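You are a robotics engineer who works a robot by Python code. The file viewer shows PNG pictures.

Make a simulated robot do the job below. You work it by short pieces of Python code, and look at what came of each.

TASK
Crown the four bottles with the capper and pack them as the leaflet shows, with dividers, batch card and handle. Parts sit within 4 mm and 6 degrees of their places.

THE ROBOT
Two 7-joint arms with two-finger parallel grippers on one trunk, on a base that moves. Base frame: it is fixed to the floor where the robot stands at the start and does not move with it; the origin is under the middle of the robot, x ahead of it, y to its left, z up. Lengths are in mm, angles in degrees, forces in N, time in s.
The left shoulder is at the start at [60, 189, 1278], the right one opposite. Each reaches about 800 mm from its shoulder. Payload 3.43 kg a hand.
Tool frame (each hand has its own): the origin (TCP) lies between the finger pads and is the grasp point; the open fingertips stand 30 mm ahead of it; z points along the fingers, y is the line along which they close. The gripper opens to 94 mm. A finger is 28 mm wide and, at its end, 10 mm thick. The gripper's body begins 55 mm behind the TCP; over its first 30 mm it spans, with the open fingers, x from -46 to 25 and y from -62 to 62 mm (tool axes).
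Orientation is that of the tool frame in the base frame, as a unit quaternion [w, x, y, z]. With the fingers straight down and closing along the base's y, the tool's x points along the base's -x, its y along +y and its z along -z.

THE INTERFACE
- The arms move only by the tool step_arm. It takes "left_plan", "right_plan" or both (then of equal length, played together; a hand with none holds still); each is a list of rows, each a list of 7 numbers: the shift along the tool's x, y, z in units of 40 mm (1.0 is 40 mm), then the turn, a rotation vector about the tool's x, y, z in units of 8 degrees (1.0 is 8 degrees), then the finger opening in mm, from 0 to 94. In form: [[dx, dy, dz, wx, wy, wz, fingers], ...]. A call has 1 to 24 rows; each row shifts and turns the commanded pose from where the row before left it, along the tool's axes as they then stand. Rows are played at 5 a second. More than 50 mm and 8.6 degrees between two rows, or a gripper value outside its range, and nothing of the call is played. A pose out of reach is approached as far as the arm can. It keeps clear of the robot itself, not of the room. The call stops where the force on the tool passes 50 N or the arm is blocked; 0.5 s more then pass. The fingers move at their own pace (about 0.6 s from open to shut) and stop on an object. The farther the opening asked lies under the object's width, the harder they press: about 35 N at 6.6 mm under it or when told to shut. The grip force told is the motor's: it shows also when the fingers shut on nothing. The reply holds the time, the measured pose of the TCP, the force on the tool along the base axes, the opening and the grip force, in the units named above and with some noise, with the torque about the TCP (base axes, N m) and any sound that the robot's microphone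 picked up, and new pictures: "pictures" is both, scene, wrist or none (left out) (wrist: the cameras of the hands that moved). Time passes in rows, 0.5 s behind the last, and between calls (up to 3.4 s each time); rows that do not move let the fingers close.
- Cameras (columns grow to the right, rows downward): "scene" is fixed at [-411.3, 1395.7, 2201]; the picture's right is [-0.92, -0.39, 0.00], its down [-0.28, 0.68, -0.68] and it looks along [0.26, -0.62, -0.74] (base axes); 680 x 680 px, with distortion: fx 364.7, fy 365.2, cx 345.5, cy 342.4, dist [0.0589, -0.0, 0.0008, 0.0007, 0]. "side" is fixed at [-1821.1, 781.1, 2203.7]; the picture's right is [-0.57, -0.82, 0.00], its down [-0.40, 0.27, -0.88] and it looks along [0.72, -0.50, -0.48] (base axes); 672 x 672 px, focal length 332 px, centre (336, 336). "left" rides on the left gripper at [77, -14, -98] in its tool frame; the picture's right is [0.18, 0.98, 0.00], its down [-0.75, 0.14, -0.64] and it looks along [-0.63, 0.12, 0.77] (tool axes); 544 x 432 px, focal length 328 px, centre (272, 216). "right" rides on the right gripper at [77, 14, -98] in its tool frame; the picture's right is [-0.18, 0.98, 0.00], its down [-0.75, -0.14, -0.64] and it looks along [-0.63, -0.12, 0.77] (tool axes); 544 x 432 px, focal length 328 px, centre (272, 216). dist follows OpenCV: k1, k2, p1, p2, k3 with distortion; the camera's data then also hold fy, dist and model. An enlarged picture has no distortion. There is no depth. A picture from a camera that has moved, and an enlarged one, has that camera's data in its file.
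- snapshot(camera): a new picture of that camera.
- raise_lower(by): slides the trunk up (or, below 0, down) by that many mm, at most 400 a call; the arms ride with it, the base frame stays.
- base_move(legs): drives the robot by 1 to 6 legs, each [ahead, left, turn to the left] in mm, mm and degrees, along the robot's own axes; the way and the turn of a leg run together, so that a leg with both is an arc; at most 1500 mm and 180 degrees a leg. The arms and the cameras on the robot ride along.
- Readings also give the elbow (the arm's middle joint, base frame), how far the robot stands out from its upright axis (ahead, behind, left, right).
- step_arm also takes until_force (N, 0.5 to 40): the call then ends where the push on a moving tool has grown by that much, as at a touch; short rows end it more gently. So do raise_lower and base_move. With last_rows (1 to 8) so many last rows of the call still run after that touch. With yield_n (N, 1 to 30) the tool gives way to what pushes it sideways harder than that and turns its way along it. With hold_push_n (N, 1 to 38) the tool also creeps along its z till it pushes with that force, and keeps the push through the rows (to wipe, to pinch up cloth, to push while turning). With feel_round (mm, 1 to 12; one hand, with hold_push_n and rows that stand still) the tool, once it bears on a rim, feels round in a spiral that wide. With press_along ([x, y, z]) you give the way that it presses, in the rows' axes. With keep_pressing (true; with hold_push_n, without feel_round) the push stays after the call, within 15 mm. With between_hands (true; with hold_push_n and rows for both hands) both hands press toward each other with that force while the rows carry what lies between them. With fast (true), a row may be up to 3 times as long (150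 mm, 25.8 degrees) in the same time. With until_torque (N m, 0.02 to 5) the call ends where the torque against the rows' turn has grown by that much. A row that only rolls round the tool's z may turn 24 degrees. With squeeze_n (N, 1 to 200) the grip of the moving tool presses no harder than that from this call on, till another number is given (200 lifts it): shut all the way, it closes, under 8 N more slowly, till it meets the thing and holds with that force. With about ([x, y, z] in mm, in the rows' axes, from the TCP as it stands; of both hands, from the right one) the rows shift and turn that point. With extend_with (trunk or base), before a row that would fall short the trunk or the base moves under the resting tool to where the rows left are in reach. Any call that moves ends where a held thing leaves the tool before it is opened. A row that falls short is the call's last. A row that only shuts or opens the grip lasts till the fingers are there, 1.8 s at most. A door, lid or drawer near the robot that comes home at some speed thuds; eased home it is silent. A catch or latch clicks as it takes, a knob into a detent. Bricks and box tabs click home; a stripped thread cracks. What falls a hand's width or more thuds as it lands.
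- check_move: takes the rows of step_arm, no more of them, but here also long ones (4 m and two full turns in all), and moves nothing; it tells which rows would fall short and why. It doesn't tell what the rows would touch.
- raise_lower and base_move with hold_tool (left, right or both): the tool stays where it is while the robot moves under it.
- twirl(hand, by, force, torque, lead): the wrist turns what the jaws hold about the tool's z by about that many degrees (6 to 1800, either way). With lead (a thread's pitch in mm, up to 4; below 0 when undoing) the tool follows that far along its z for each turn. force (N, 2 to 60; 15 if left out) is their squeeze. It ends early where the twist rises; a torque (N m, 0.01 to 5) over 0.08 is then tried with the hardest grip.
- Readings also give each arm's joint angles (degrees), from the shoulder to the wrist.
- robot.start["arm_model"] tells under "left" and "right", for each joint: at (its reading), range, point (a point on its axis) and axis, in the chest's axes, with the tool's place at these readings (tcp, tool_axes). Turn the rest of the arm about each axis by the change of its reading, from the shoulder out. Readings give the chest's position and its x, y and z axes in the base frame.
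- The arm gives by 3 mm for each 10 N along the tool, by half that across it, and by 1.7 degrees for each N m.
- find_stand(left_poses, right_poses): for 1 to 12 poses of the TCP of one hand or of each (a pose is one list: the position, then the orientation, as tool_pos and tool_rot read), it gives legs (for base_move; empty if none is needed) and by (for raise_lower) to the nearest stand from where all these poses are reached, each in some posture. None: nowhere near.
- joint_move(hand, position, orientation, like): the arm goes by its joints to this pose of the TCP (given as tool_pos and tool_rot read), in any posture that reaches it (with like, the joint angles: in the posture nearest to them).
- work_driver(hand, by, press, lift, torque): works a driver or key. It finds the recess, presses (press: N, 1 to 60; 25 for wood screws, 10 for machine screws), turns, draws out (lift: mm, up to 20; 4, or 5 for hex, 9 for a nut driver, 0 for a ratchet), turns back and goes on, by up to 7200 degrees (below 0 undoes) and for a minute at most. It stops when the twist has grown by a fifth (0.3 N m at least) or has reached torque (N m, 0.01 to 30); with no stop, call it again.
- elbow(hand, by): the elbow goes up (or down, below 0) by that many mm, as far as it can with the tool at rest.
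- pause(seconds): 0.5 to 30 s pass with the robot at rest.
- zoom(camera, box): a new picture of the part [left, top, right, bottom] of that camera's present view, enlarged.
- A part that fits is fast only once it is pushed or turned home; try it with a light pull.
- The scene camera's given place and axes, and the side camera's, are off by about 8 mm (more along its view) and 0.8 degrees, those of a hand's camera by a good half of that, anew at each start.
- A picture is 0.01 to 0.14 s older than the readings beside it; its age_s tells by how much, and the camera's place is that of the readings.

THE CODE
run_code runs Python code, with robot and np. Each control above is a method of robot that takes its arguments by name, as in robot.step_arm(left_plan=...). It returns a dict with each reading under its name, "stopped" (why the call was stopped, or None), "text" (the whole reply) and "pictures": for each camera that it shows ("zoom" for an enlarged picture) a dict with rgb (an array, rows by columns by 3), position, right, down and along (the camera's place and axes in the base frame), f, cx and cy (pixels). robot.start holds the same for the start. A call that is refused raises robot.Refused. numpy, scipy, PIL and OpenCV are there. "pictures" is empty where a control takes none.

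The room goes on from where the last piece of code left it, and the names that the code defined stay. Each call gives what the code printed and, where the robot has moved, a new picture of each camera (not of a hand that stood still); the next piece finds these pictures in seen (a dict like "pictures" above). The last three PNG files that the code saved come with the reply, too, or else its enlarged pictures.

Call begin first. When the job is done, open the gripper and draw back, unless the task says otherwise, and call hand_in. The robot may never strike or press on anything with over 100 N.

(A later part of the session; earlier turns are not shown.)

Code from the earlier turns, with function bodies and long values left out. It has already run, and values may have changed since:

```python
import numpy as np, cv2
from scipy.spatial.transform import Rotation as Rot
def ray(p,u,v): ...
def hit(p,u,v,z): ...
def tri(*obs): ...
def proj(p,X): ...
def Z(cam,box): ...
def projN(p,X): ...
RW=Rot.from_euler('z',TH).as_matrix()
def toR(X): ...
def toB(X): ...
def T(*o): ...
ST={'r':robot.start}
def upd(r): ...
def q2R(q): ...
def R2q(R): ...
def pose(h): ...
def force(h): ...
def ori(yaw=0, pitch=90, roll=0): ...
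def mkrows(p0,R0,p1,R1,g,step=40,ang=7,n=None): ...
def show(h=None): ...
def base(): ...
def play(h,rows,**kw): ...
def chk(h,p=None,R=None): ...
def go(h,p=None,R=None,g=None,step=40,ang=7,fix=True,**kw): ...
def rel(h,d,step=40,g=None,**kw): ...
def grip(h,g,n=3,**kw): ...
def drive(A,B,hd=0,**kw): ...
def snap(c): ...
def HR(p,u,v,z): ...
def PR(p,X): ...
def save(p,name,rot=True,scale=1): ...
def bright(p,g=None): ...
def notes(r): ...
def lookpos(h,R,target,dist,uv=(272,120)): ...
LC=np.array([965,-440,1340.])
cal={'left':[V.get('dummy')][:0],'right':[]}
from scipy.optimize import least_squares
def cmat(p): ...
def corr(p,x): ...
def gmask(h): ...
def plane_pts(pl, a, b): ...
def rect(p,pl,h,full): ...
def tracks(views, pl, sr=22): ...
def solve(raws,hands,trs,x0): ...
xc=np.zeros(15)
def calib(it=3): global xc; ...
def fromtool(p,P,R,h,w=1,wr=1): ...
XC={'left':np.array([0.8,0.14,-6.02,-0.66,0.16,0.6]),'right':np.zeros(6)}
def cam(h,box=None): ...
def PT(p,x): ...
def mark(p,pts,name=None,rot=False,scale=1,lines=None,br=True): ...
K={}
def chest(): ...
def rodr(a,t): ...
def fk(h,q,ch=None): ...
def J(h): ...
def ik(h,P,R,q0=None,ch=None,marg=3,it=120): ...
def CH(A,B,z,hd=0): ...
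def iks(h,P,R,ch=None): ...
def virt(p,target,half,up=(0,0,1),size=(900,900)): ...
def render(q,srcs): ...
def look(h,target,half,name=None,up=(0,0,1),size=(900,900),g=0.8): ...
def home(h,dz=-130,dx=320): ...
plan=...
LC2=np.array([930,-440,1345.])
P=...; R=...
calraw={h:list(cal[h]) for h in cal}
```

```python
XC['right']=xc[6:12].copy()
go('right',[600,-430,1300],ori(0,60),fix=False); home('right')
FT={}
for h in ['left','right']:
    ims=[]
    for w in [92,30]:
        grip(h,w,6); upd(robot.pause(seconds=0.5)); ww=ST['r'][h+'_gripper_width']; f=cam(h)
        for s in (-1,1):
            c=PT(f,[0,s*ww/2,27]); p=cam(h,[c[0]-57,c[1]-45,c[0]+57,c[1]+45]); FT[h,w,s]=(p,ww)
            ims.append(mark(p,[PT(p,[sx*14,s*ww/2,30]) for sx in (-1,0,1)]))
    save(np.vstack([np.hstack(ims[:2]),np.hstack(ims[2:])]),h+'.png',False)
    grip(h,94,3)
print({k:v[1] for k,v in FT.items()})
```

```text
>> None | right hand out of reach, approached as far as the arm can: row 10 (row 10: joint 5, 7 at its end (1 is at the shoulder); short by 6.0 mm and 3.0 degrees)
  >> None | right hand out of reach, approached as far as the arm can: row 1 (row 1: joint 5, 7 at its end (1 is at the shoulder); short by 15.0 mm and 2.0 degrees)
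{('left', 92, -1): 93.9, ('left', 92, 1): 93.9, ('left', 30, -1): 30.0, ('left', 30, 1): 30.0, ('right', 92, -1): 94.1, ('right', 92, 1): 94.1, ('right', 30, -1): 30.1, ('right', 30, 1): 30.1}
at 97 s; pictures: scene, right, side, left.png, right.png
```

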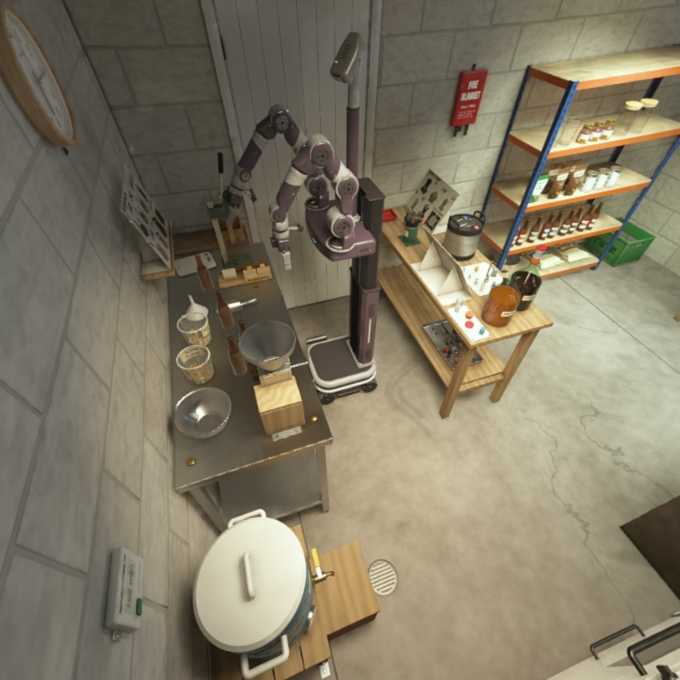

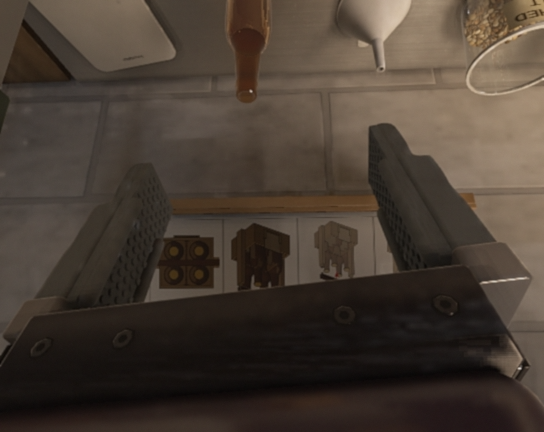

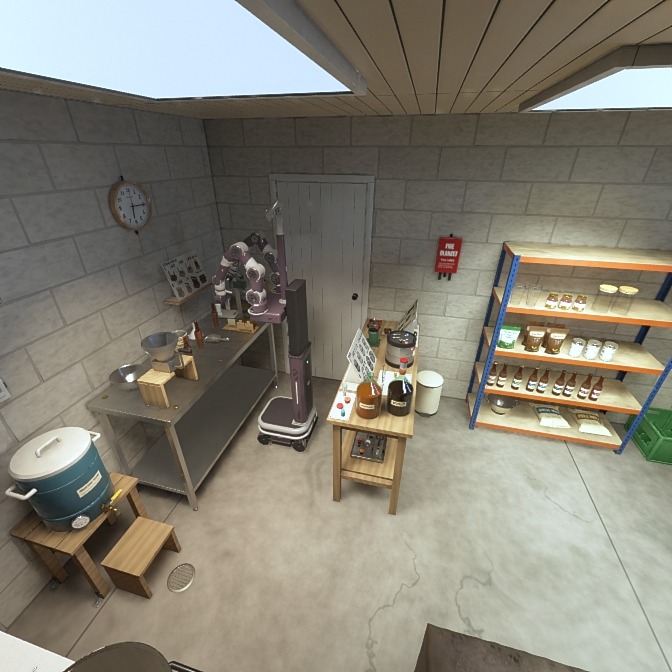

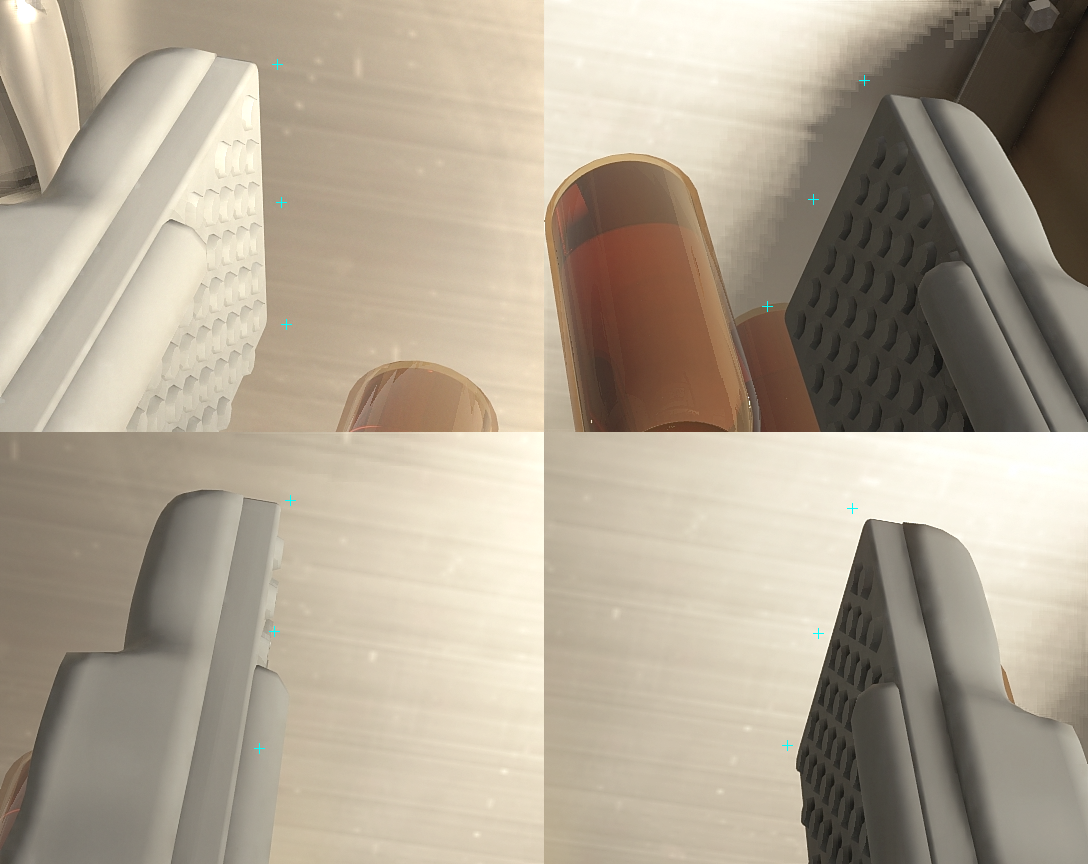

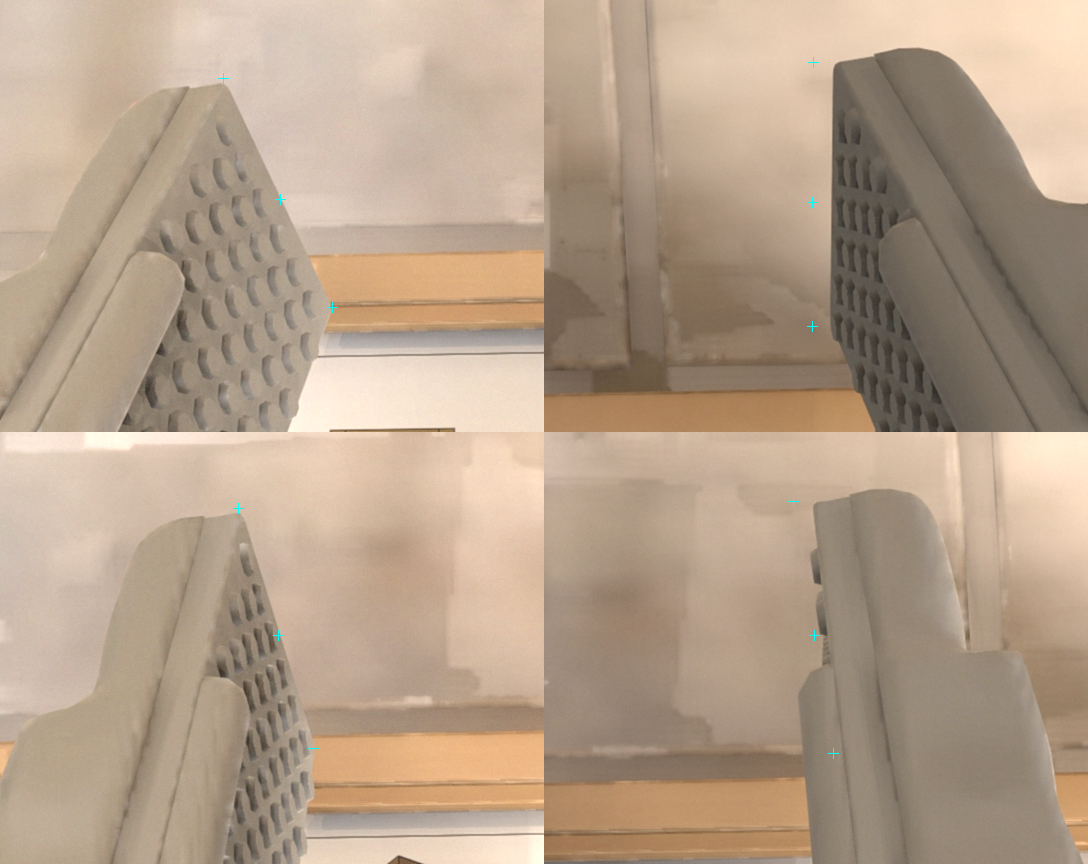

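```python
FO={('left',92,-1):dict(n=(258,64),f=(267,322),s=(216,54)),('left',92,1):dict(n=(340,95),f=(242,315),s=(378,98)),('left',30,-1):dict(n=(280,71),s=(244,66)),('left',30,1):dict(n=(323,87),s=(360,90)),
('right',92,-1):dict(n=(224,83),f=(332,306),s=(189,87)),('right',92,1):dict(n=(290,63),f=(288,332),s=(330,54)),('right',30,-1):dict(n=(241,82),s=(204,85)),('right',30,1):dict(n=(270,71),s=(306,63))}
views=[];vid=[];k=0
for h in ['left','right']:
    x=xc[:6] if h=='left' else xc[6:12]
    for c in cal[h]:
        for p in c[:2]: views.append((corr(p,x),p,h,corr(c[0],x))); vid.append(k)
        k+=1
NV=k; trs=tracks(views,xc[12:15],sr=10)
I=np.array([(k,j) for k,t in enumerate(trs) for j,_,_ in t]); UV=np.array([(u,v) for t in trs for _,u,v in t])+0.5
def fBA(x,ret=False):
    dv=x[22:].reshape(NV,6)
    n=Rot.from_euler('zy',[x[13],x[14]],degrees=True).as_matrix(); N=RW@n[:,0]; o=toB(LC+n[:,0]*x[12])
    P=np.zeros((len(I),3))
    for j,v in enumerate(views):
        p=corr(v[1],(x[0:6] if v[2]=='left' else x[6:12])+dv[vid[j]]); s=I[:,1]==j
        if v[2]=='right': p['position']=p['position']+x[19:22]
        d=np.outer((UV[s,0]-p['cx'])/p['f'],p['right'])+np.outer((UV[s,1]-p['cy'])/p['f'],p['down'])+p['along']
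        P[s]=p['position']+d*(((o-p['position'])@N)/(d@N))[:,None]
    M=np.zeros((len(trs),3)); np.add.at(M,I[:,0],P); M/=np.bincount(I[:,0])[:,None]
    e=(P-M[I[:,0]]); ef=[]
    for key,ob in FO.items():
        p,w=FT[key]; q=corr(p['raw'],x[0:6] if key[0]=='left' else x[6:12]); q['P']=p['P']; q['R']=p['R']
        for nm,uv in ob.items():
            X=[x[15]*(-1 if nm=='f' else 1),key[2]*(w/2+(x[17] if nm=='s' else x[16])),x[18]]
            ef+=list((PT(q,X)-uv)/(4 if nm=='f' else 2))
    if ret: return e,np.array(ef),dv
    return np.r_[e.ravel()/0.4,ef,(x[18]-29.8)/0.3,x[19:22]/0.7,(dv/np.array([.5,.5,.5,.08,.08,.08])).ravel()]
x0=np.r_[xc,14,1,4,30,0,0,0,np.zeros(NV*6)]
s=least_squares(fBA,x0,loss='soft_l1',f_scale=1.5,max_nfev=15); e,ef,dv=fBA(s.x,True)
print(s.x[:22],np.median(np.linalg.norm(e,axis=1)),ef.round(1),dv.std(0))
print(np.sqrt(np.diag(np.linalg.inv(s.jac.T@s.jac)))[:22])
show('right')
```

```text
[  0.64  -0.72  -2.24  -0.62   0.19   0.27   3.02  -1.03  -1.51   0.3    0.62  -0.13 -34.24  -0.4   15.01  13.66   0.74   4.18  29.81  -0.43   0.27   0.41] 0.06380741597212428 [-0.1 -0.3  0.1  0.5  0.5  1.3  1.1 -1.2 -0.2  0.5 -0.7  0.2  0.7  0.4 -0.6 -0.3  0.  -0.7 -0.3  0.8 -0.1 -0.1 -0.3  0.5  0.   0.8  0.1 -0.7 -0.2 -2.7  0.3
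  0.5 -0.2 -1.1  0.1  0.4 -0.5 -0.4  0.7  0.4] [0.29 0.35 0.57 0.03 0.02 0.05]
[0.17 0.26 0.5  0.05 0.06 0.06 0.17 0.25 0.5  0.04 0.06 0.05 0.49 0.04 0.05 0.15 0.11 0.12 0.29 0.36 0.34 0.29]
right p [ 595.8 -438.1 1309.4] z [ 0.52 -0.04 -0.85] y [-0.09  0.99 -0.1 ] F [-0.4  0.3  0. ] w 94.1 gf 0.0 J [0, 15, 9, 117, 165, -8, -173]
at 97 s; pictures: none, as the robot has not moved
```

```python
XC['left']=s.x[:6].copy(); XC['right']=s.x[6:12].copy()
def jm(h,P,R,like=None):
    kw={} if like is None else dict(like=[float(v) for v in like])
    r=upd(robot.joint_move(hand=h,position=[float(v) for v in toB(P)],orientation=R2q(RW@R),**kw)); notes(r); show(h); return r
jm('right',[430,-430,1280],ori(0,90),[0,4,16,131,0,29,0])
def recor(p):
    # redo a stored picture with the present calibration
    q=corr(p['raw'],XC[p['hand']])
    for k in ('P','R','hand','raw'): q[k]=p[k]
    return q
print(robot.check_move(right_plan=[[0,0,0,0,0,0,94]])['text']); print(ST['r']['stands out'])
```

```text
right p [ 429.5 -429.7 1279.6] z [ 0.  0. -1.] y [-0.  1.  0.] F [ 0.4  0.9 -0.3] w 94.1 gf 0.0 J [0, 8, 6, 132, 0, 34, -1]
every row is in reach
[382.0, 265.0, 267.0, 257.0]
at 100 s; pictures: scene, right, side
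```

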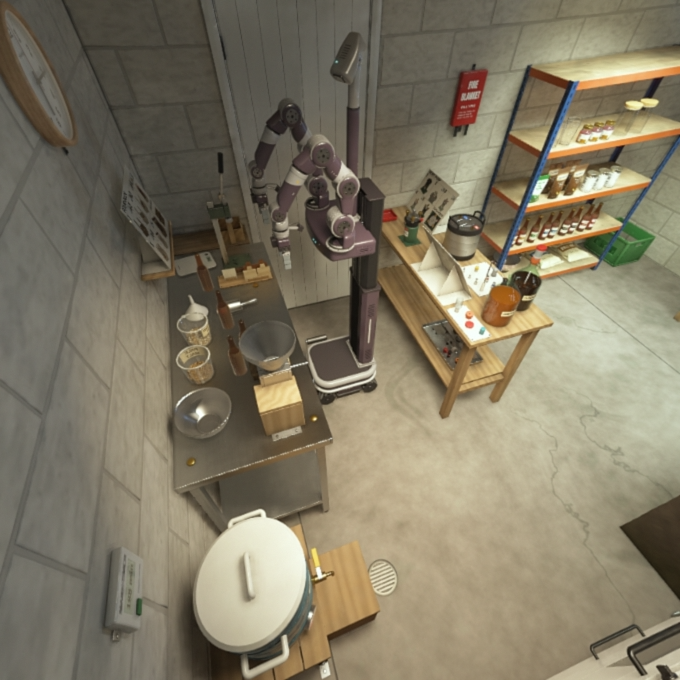

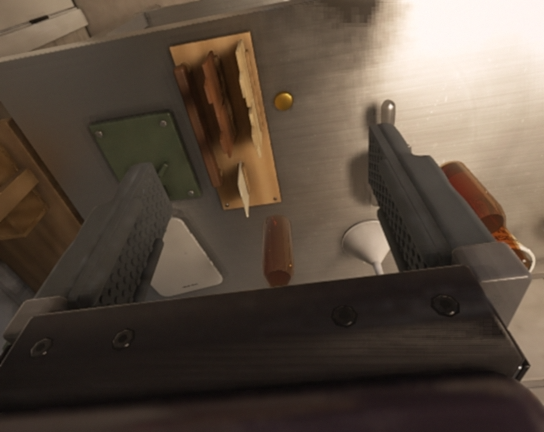

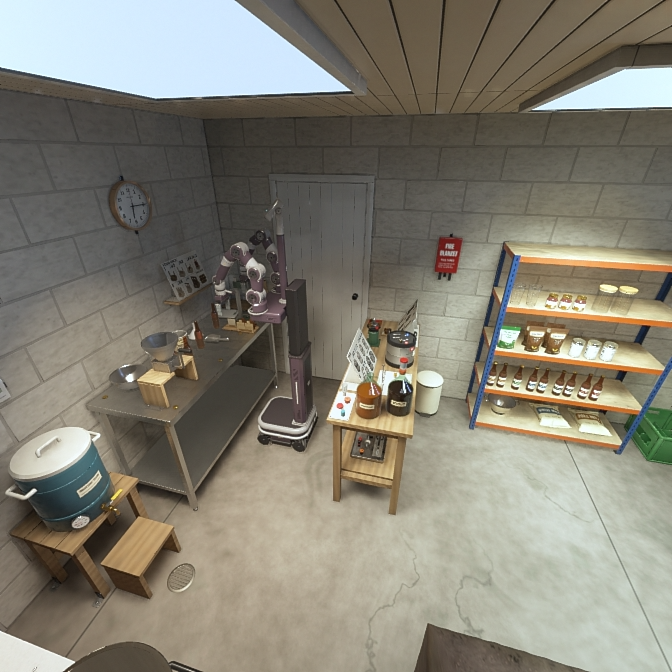

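```python
def sgo(h,p=None,R=None,**kw):
    t=chk(h,p,R)['text']
    if 'every row' not in t: raise RuntimeError(t)
    r=go(h,p,R,**kw)
    if r['stopped']: raise RuntimeError('stopped '+str(r['stopped']))
    return r
drive(60,-340,0)
sgo('right',[570,-440,1080],ori(-90,90)); show('right')
K[10]=look('right',[560,-545,900],130,'a.png')
K[11]=look('right',[690,-545,890],80,'b.png')
sgo('right',[450,-490,1080],ori(-30,90)); show('right')
K[12]=look('right',[580,-555,900],130,'c.png')
```

```text
base [  53.83 -342.08] -0.6000000000000014 chest z 1386.3 trunk [-958.0, 32.0] t 102.0
right p [ 571.5 -439.5 1078. ] z [ 0.  0. -1.] y [1. 0. 0.] F [-0.7  0.4  0.4] w 94.1 gf 0.1 J [-12, 58, 8, 84, 0, 31, 101]
right p [ 451.5 -491.3 1078.6] z [-0.  0. -1.] y [0.5  0.86 0.  ] F [-0.3  0.1 -1.1] w 94.1 gf 0.0 J [-7, 41, 20, 110, 0, 9, 37]
at 109 s; pictures: scene, right, left, side, a.png, b.png, c.png
```

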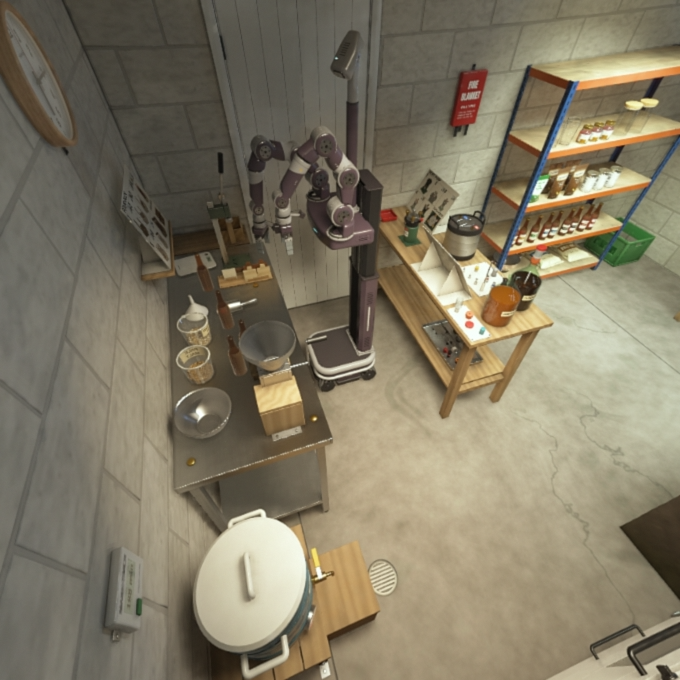

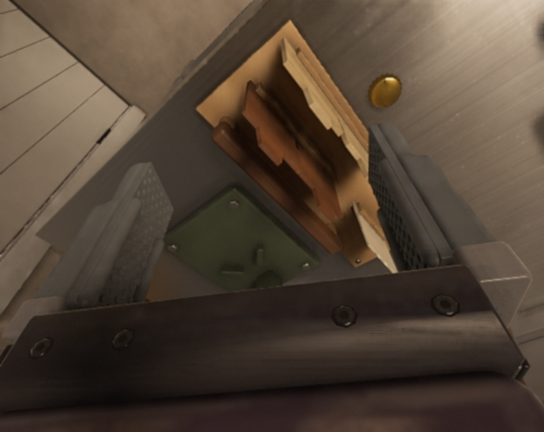

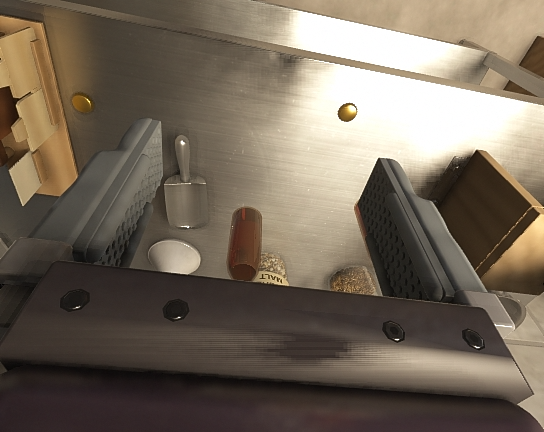

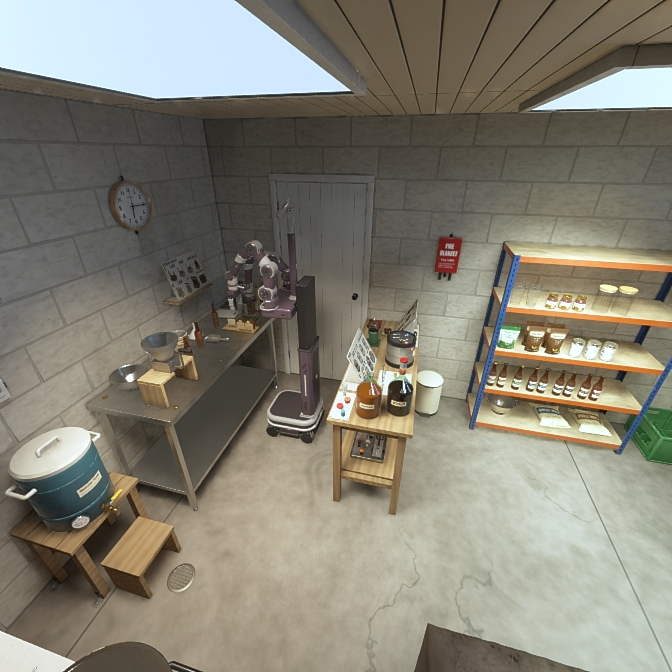

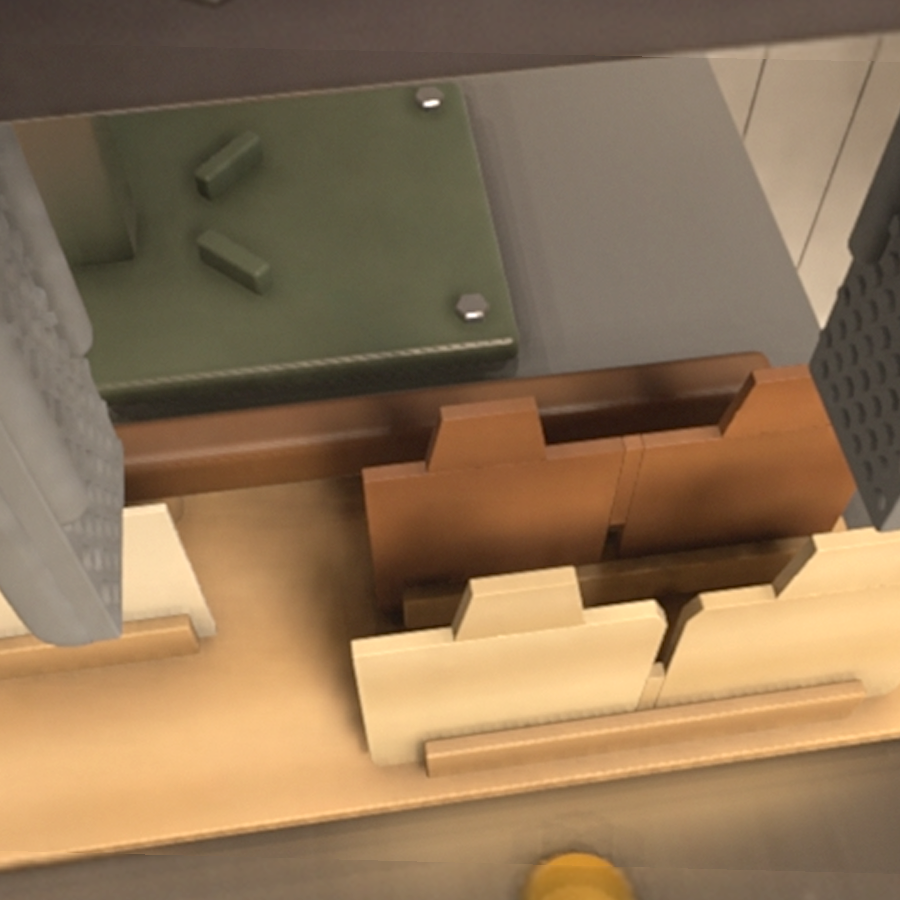

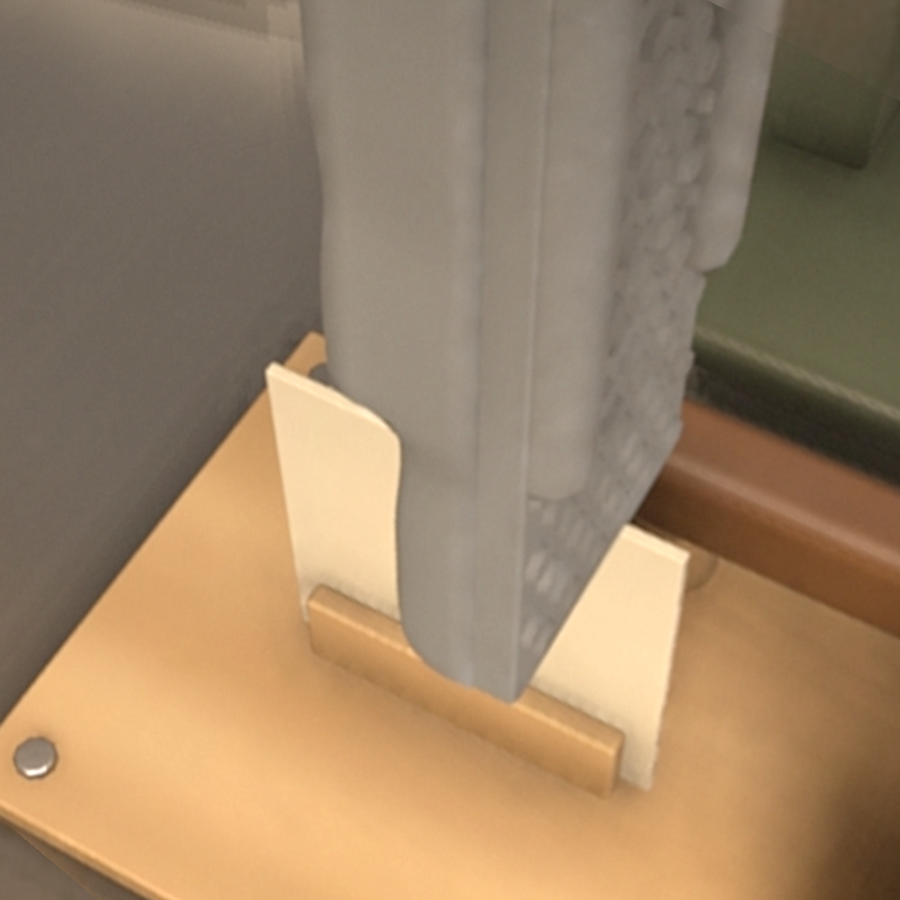

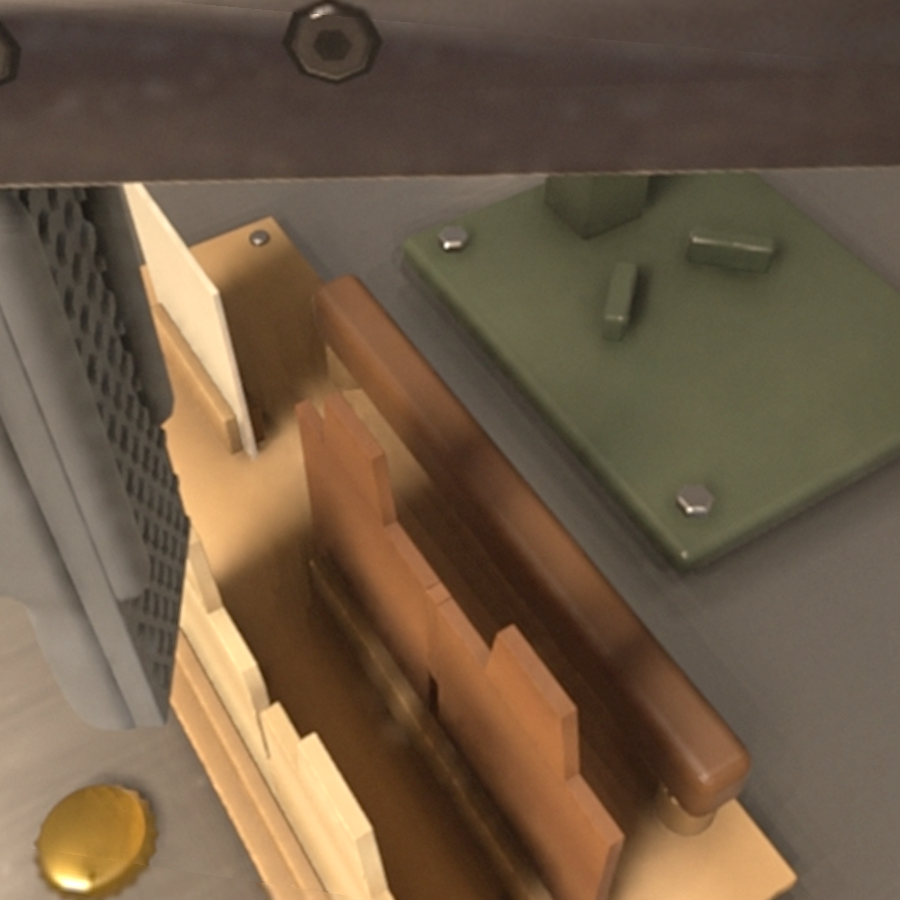

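```python
sgo('right',[530,-400,1050],ori(-85,85)); show('right')
K[13]=look('right',[535,-545,900],105,'a.png')
sgo('right',[420,-550,1070],ori(0,90)); show('right')
K[14]=look('right',[560,-560,900],110,'b.png')
```

```text
right p [ 528.9 -401.2 1048.1] z [ 0.01 -0.09 -1.  ] y [ 1.    0.09 -0.  ] F [-0.1  0.6 -0.5] w 94.1 gf 0.1 J [-20, 55, 16, 84, -11, 26, 115]
right p [ 417.1 -551.2 1070. ] z [ 0.  0. -1.] y [-0.  1.  0.] F [0.1 0.6 0.3] w 94.1 gf 0.0 J [3, 46, 11, 124, -23, 0, 19]
at 115 s; pictures: scene, right, side, a.png, b.png
```

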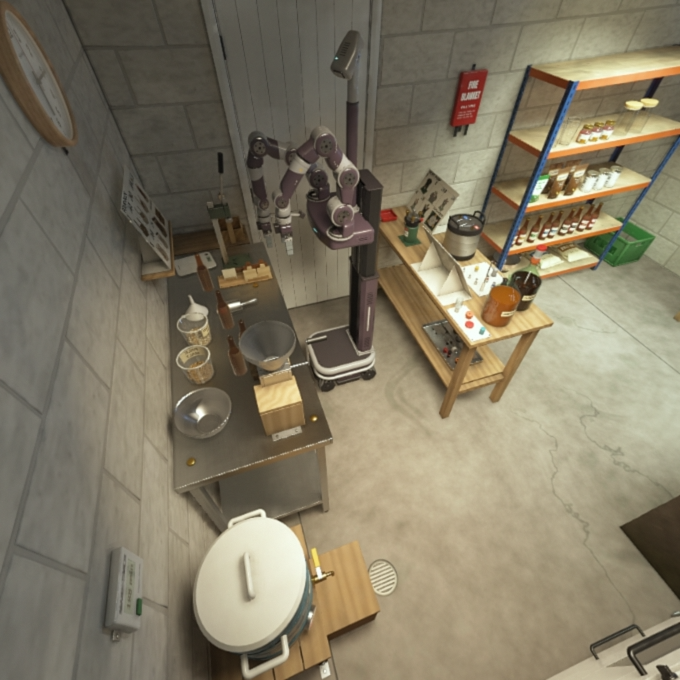

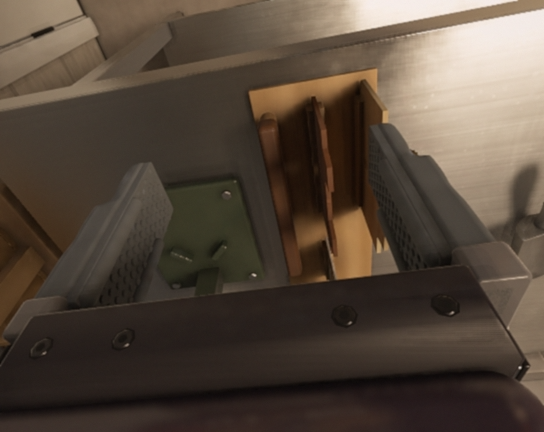

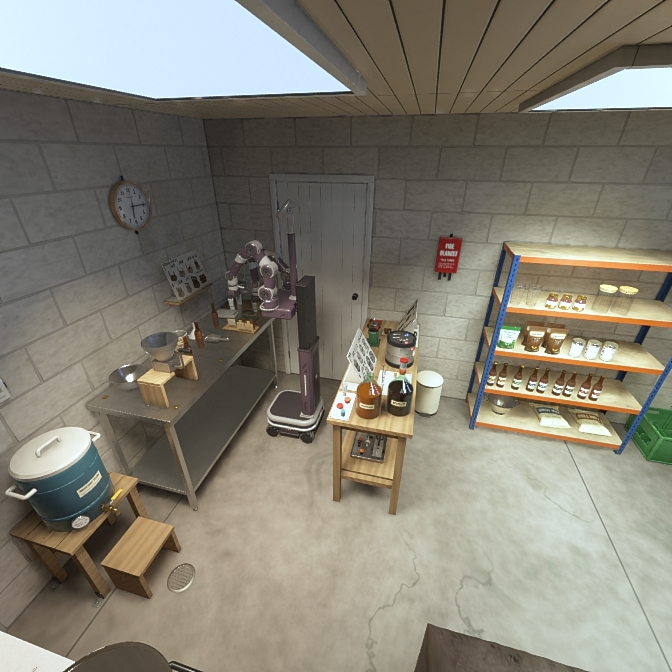

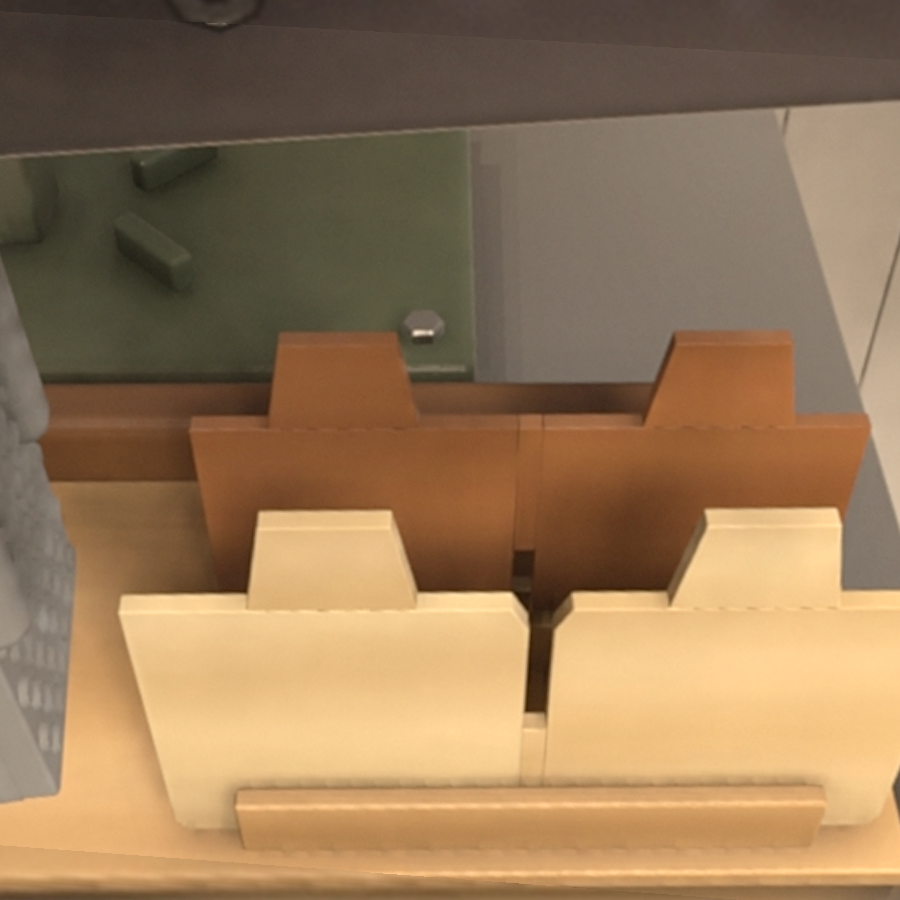

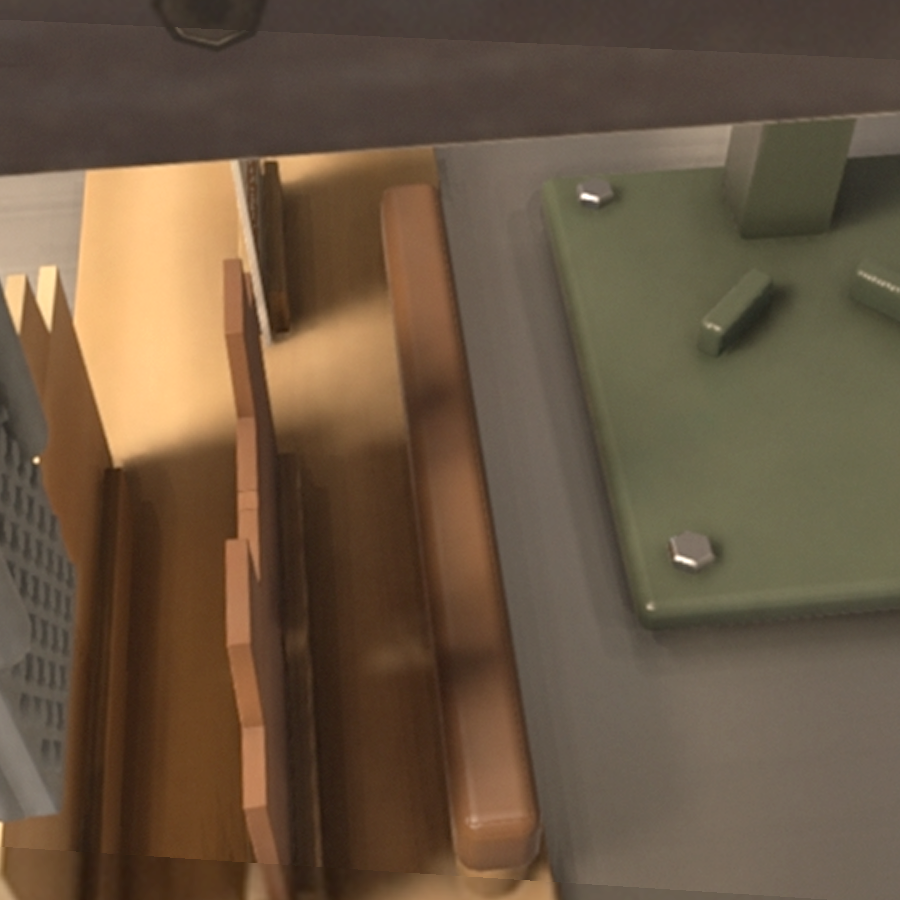

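```python
def relook(q):
    # carry a virtual view over to the present calibration
    old=q['src'][0]; new=recor(old); D=cmat(new)@cmat(old).T; n=dict(q)
    n['position']=new['position']
    for k in ('right','down','along'): n[k]=D@q[k]
    n['src']=[recor(s) for s in q['src']]; return n
for k in (4,5,6,7): K[k]=relook(K[k])
def TT(nm,*o):
    X,e=T(*[(K[k],u,v) for k,u,v in o]); print(nm,X.round(1),e.round(1)); return X
TT('red farTab far -B',(13,281,332),(14,240,260),(10,441,405))
TT('red farTab near -B',(13,396,332),(14,242,335),(10,534,398))
TT('red nearTab far -B',(13,675,332),(14,247,540),(12,513,625))
TT('red nearTab near -B',(13,791,331),(14,250,645),(12,577,707))
TT('red nearTab near +B',(13,793,345),(14,228,646),(12,561,716))
TT('red body far -B',(13,190,417),(12,310,400),(10,362,469))
TT('red body near -B',(13,866,414),(14,267,805),(12,624,835))
TT('cream farTab far -B',(13,259,511),(10,470,579),(14,25,275))
TT('cream nearTab far -B',(13,706,509),(12,316,733),(10,812,535))
TT('cream nearTab near -B',(13,838,508),(12,370,831))
TT('cream body far -B',(13,120,596),(10,352,641),(14,56,266))
TT('bolt NL',(10,472,304),(12,695,497),(13,424,321),(14,692,548))
TT('bolt FL',(12,453,236),(14,595,190),(4,240,809))
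TT('bolt NR',(10,430,95),(4,638,745),(5,795,556))
TT('card near top',(10,164,504),(11,689,552),(12,217,293))
TT('card near bottom',(10,214,636),(11,650,789),(12,252,457),(14,269,343))
TT('handle near top mid',(12,724,762),(14,497,815))
TT('handle far top mid',(12,338,283),(14,410,188))
TT('bell bottom rim',(4,492,200),(7,442,780))
TT('post1 top',(4,668,131),(7,774,633))
print(hit(K[13],185,829,860),hit(K[13],880,825,860))
```

```text
red farTab far -B [ 566.6 -516.3  961.9] [0.6 0.6 0.4]
red farTab near -B [ 545.  -516.1  961.3] [0.8 0.5 0.3]
red nearTab far -B [ 493.1 -515.7  961.4] [0.2 0.3 0.3]
red nearTab near -B [ 471.2 -515.8  961.3] [0.1 0.4 0.5]
red nearTab near +B [ 471.4 -512.1  961.2] [0.1 0.3 0.4]
red body far -B [ 586.6 -516.7  939.4] [0.6 0.3 0.4]
red body near -B [ 452.2 -515.8  939. ] [0.1 0.2 0.3]
cream farTab far -B [ 567.3 -471.4  961.7] [0.6 0.3 0.6]
cream nearTab far -B [ 493.4 -470.6  962.1] [0.2 0.1 0.1]
cream nearTab near -B [ 471.5 -470.   962.4] [0.3 0.3]
cream body far -B [ 593.8 -471.4  939.6] [0.7 0.4 0.5]
bolt NL [ 541.1 -619.1  875.9] [0.3 0.3 0.1 0.2]
bolt FL [ 679.9 -619.3  876.4] [0.2 0.3 0.4]
bolt NR [ 539.5 -730.6  874.7] [0.2 0.3 0.1]
card near top [ 634.  -513.4  940.3] [0.2 0.3 0.4]
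card near bottom [ 634.5 -514.1  865.7] [0.8 0.9 0.4 0.8]
handle near top mid [ 463.1 -558.6  902.2] [0.1 0.1]
handle far top mid [ 653.8 -559.2  904.3] [0.1 0.1]
bell bottom rim [ 586.1 -655.4 1141.1] [0.4 0.4]
post1 top [ 595.7 -893.6 1111.4] [0.2 0.2]
[755.76  47.65 860.  ] [642.87 -52.31 860.  ]
at 115 s; pictures: none, as the robot has not moved
```

```python
home('right',dx=300); drive(40,-560,0)
sgo('right',[400,-800,1200],ori(-35,80)); show('right')
K[15]=look('right',[590,-980,950],200,'a.png')
sgo('right',[400,-880,1180],ori(-5,75)); show('right')
K[16]=look('right',[590,-980,950],200,'b.png')
```

```text
base [  42.94 -555.93] -0.7999999999999972 chest z 1371.9 trunk [-944.0, 46.0] t 120.3
right p [ 399.4 -800.3 1201. ] z [ 0.15 -0.1  -0.98] y [0.57 0.82 0.  ] F [ 0.  -0.1 -0.6] w 94.1 gf 0.1 J [6, 22, -1, 140, -30, 10, 58]
right p [ 398.4 -877.6 1180.1] z [ 0.25 -0.03 -0.97] y [ 0.09  1.   -0.  ] F [ 1.   0.2 -0.1] w 94.1 gf 0.1 J [26, 5, 33, 120, 33, 10, -54]
at 126 s; pictures: scene, right, left, side, a.png, b.png
```

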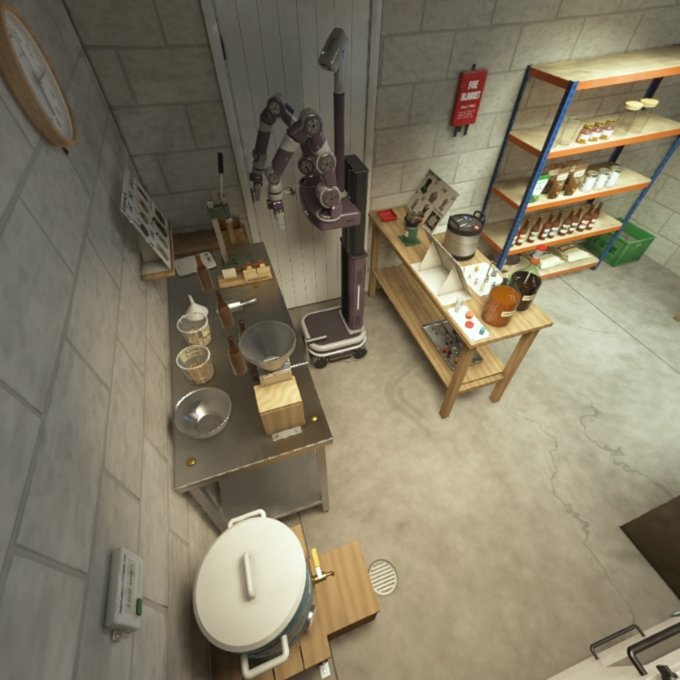

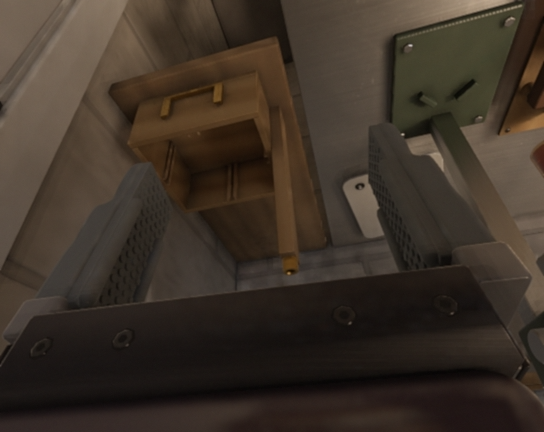

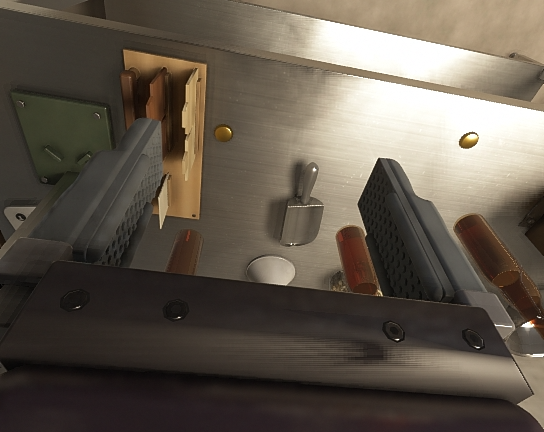

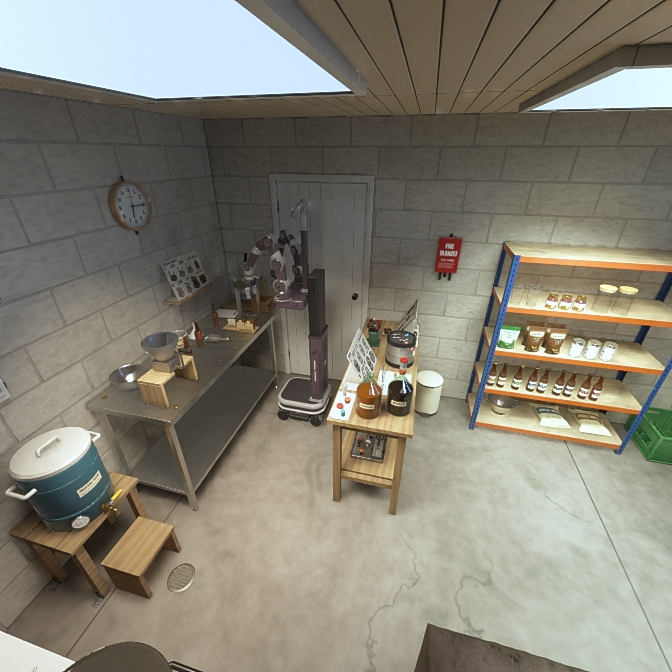

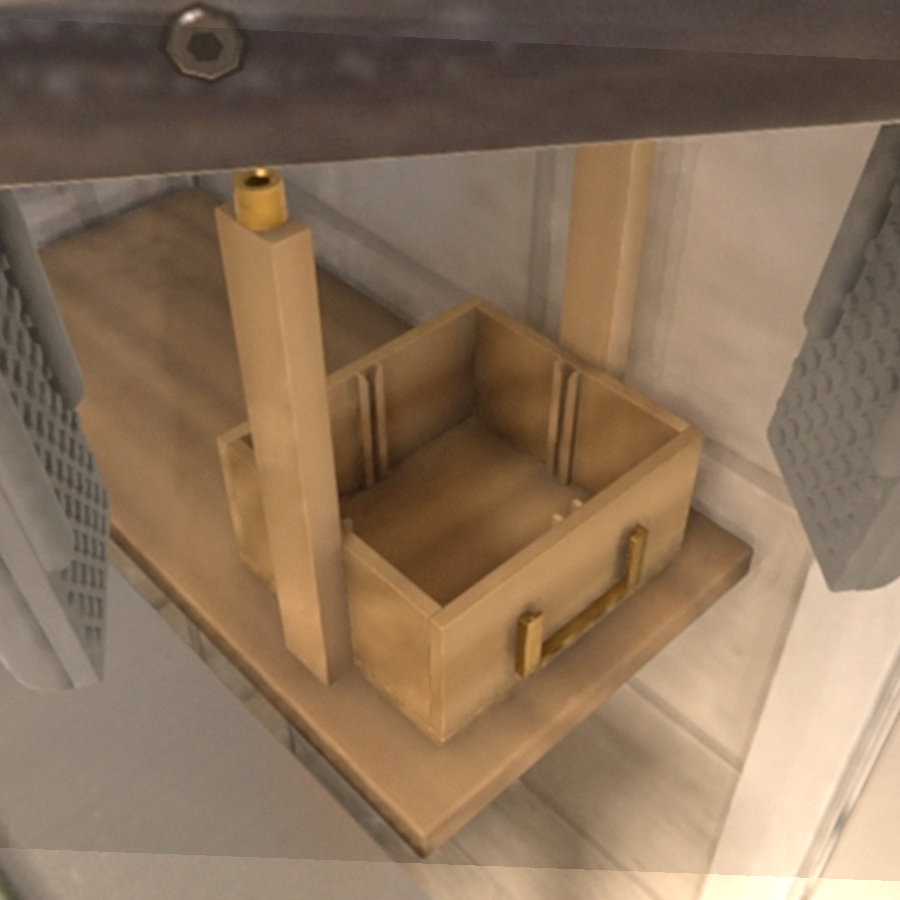

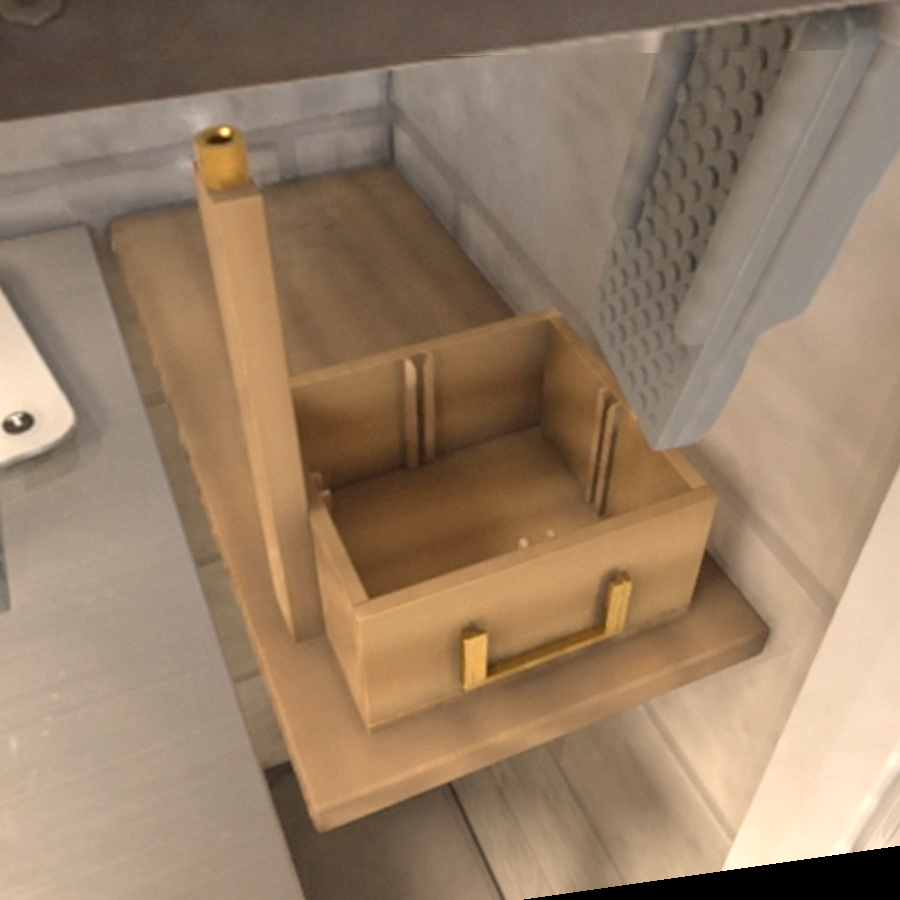

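```python
TT('post1 top',(15,259,178),(16,220,137),(4,668,131),(7,774,633))
TT('box NL top',(15,440,624),(16,359,615))
TT('box NR top',(15,704,436),(16,718,494))
TT('box FR top',(15,474,297),(16,555,309))
TT('box FL top',(15,218,440),(4,523,392))
TT('box NL bot',(15,443,743),(16,370,729),(4,754,568))
TT('inner FR floor',(15,475,416),(16,541,424))
TT('shelf NR top',(15,754,549),(16,769,628))
TT('shelf NL top',(15,425,838),(16,318,814),(4,788,617))
TT('shelf FR',(15,197,186),(16,393,167))
TT('post2 top',(4,751,71),(6,678,662))
```

```text
post1 top [ 598.9 -904.6 1108.9] [0.7 0.4 0.6 0.6]
box NL top [ 525.7 -913.   944.4] [0.1 0.1]
box NR top [  522.2 -1076.5   943.9] [1.2 1.2]
box FR top [  675.1 -1079.4   941.2] [0.1 0.1]
box FL top [ 672.3 -912.2  944.9] [0.2 0.2]
box NL bot [ 524.  -912.3  863.1] [0.4 0.4 0.7]
inner FR floor [  663.1 -1069.6   870.7] [0.6 0.6]
shelf NR top [  497.7 -1107.5   861.4] [0.6 0.6]
shelf NL top [ 498.  -878.6  859.4] [0.8 0.5 0.9]
shelf FR [ 1012.9 -1115.9   854.1] [1.4 1.4]
post2 top [  601.7 -1110.3  1105.9] [2.5 2.5]
at 126 s; pictures: none, as the robot has not moved
```

```python
sgo('right',[400,-790,1230],ori(0,90))
for P,R in [([400,-470,1250],ori(-85,55)),([400,-470,1280],ori(-80,50)),([380,-470,1280],ori(-75,50))]:
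    print(chk('left',P,R)['text'][:200])
```

```text
every row is in reach
every row is in reach
every row is in reach
at 127 s; pictures: scene, right, side
```

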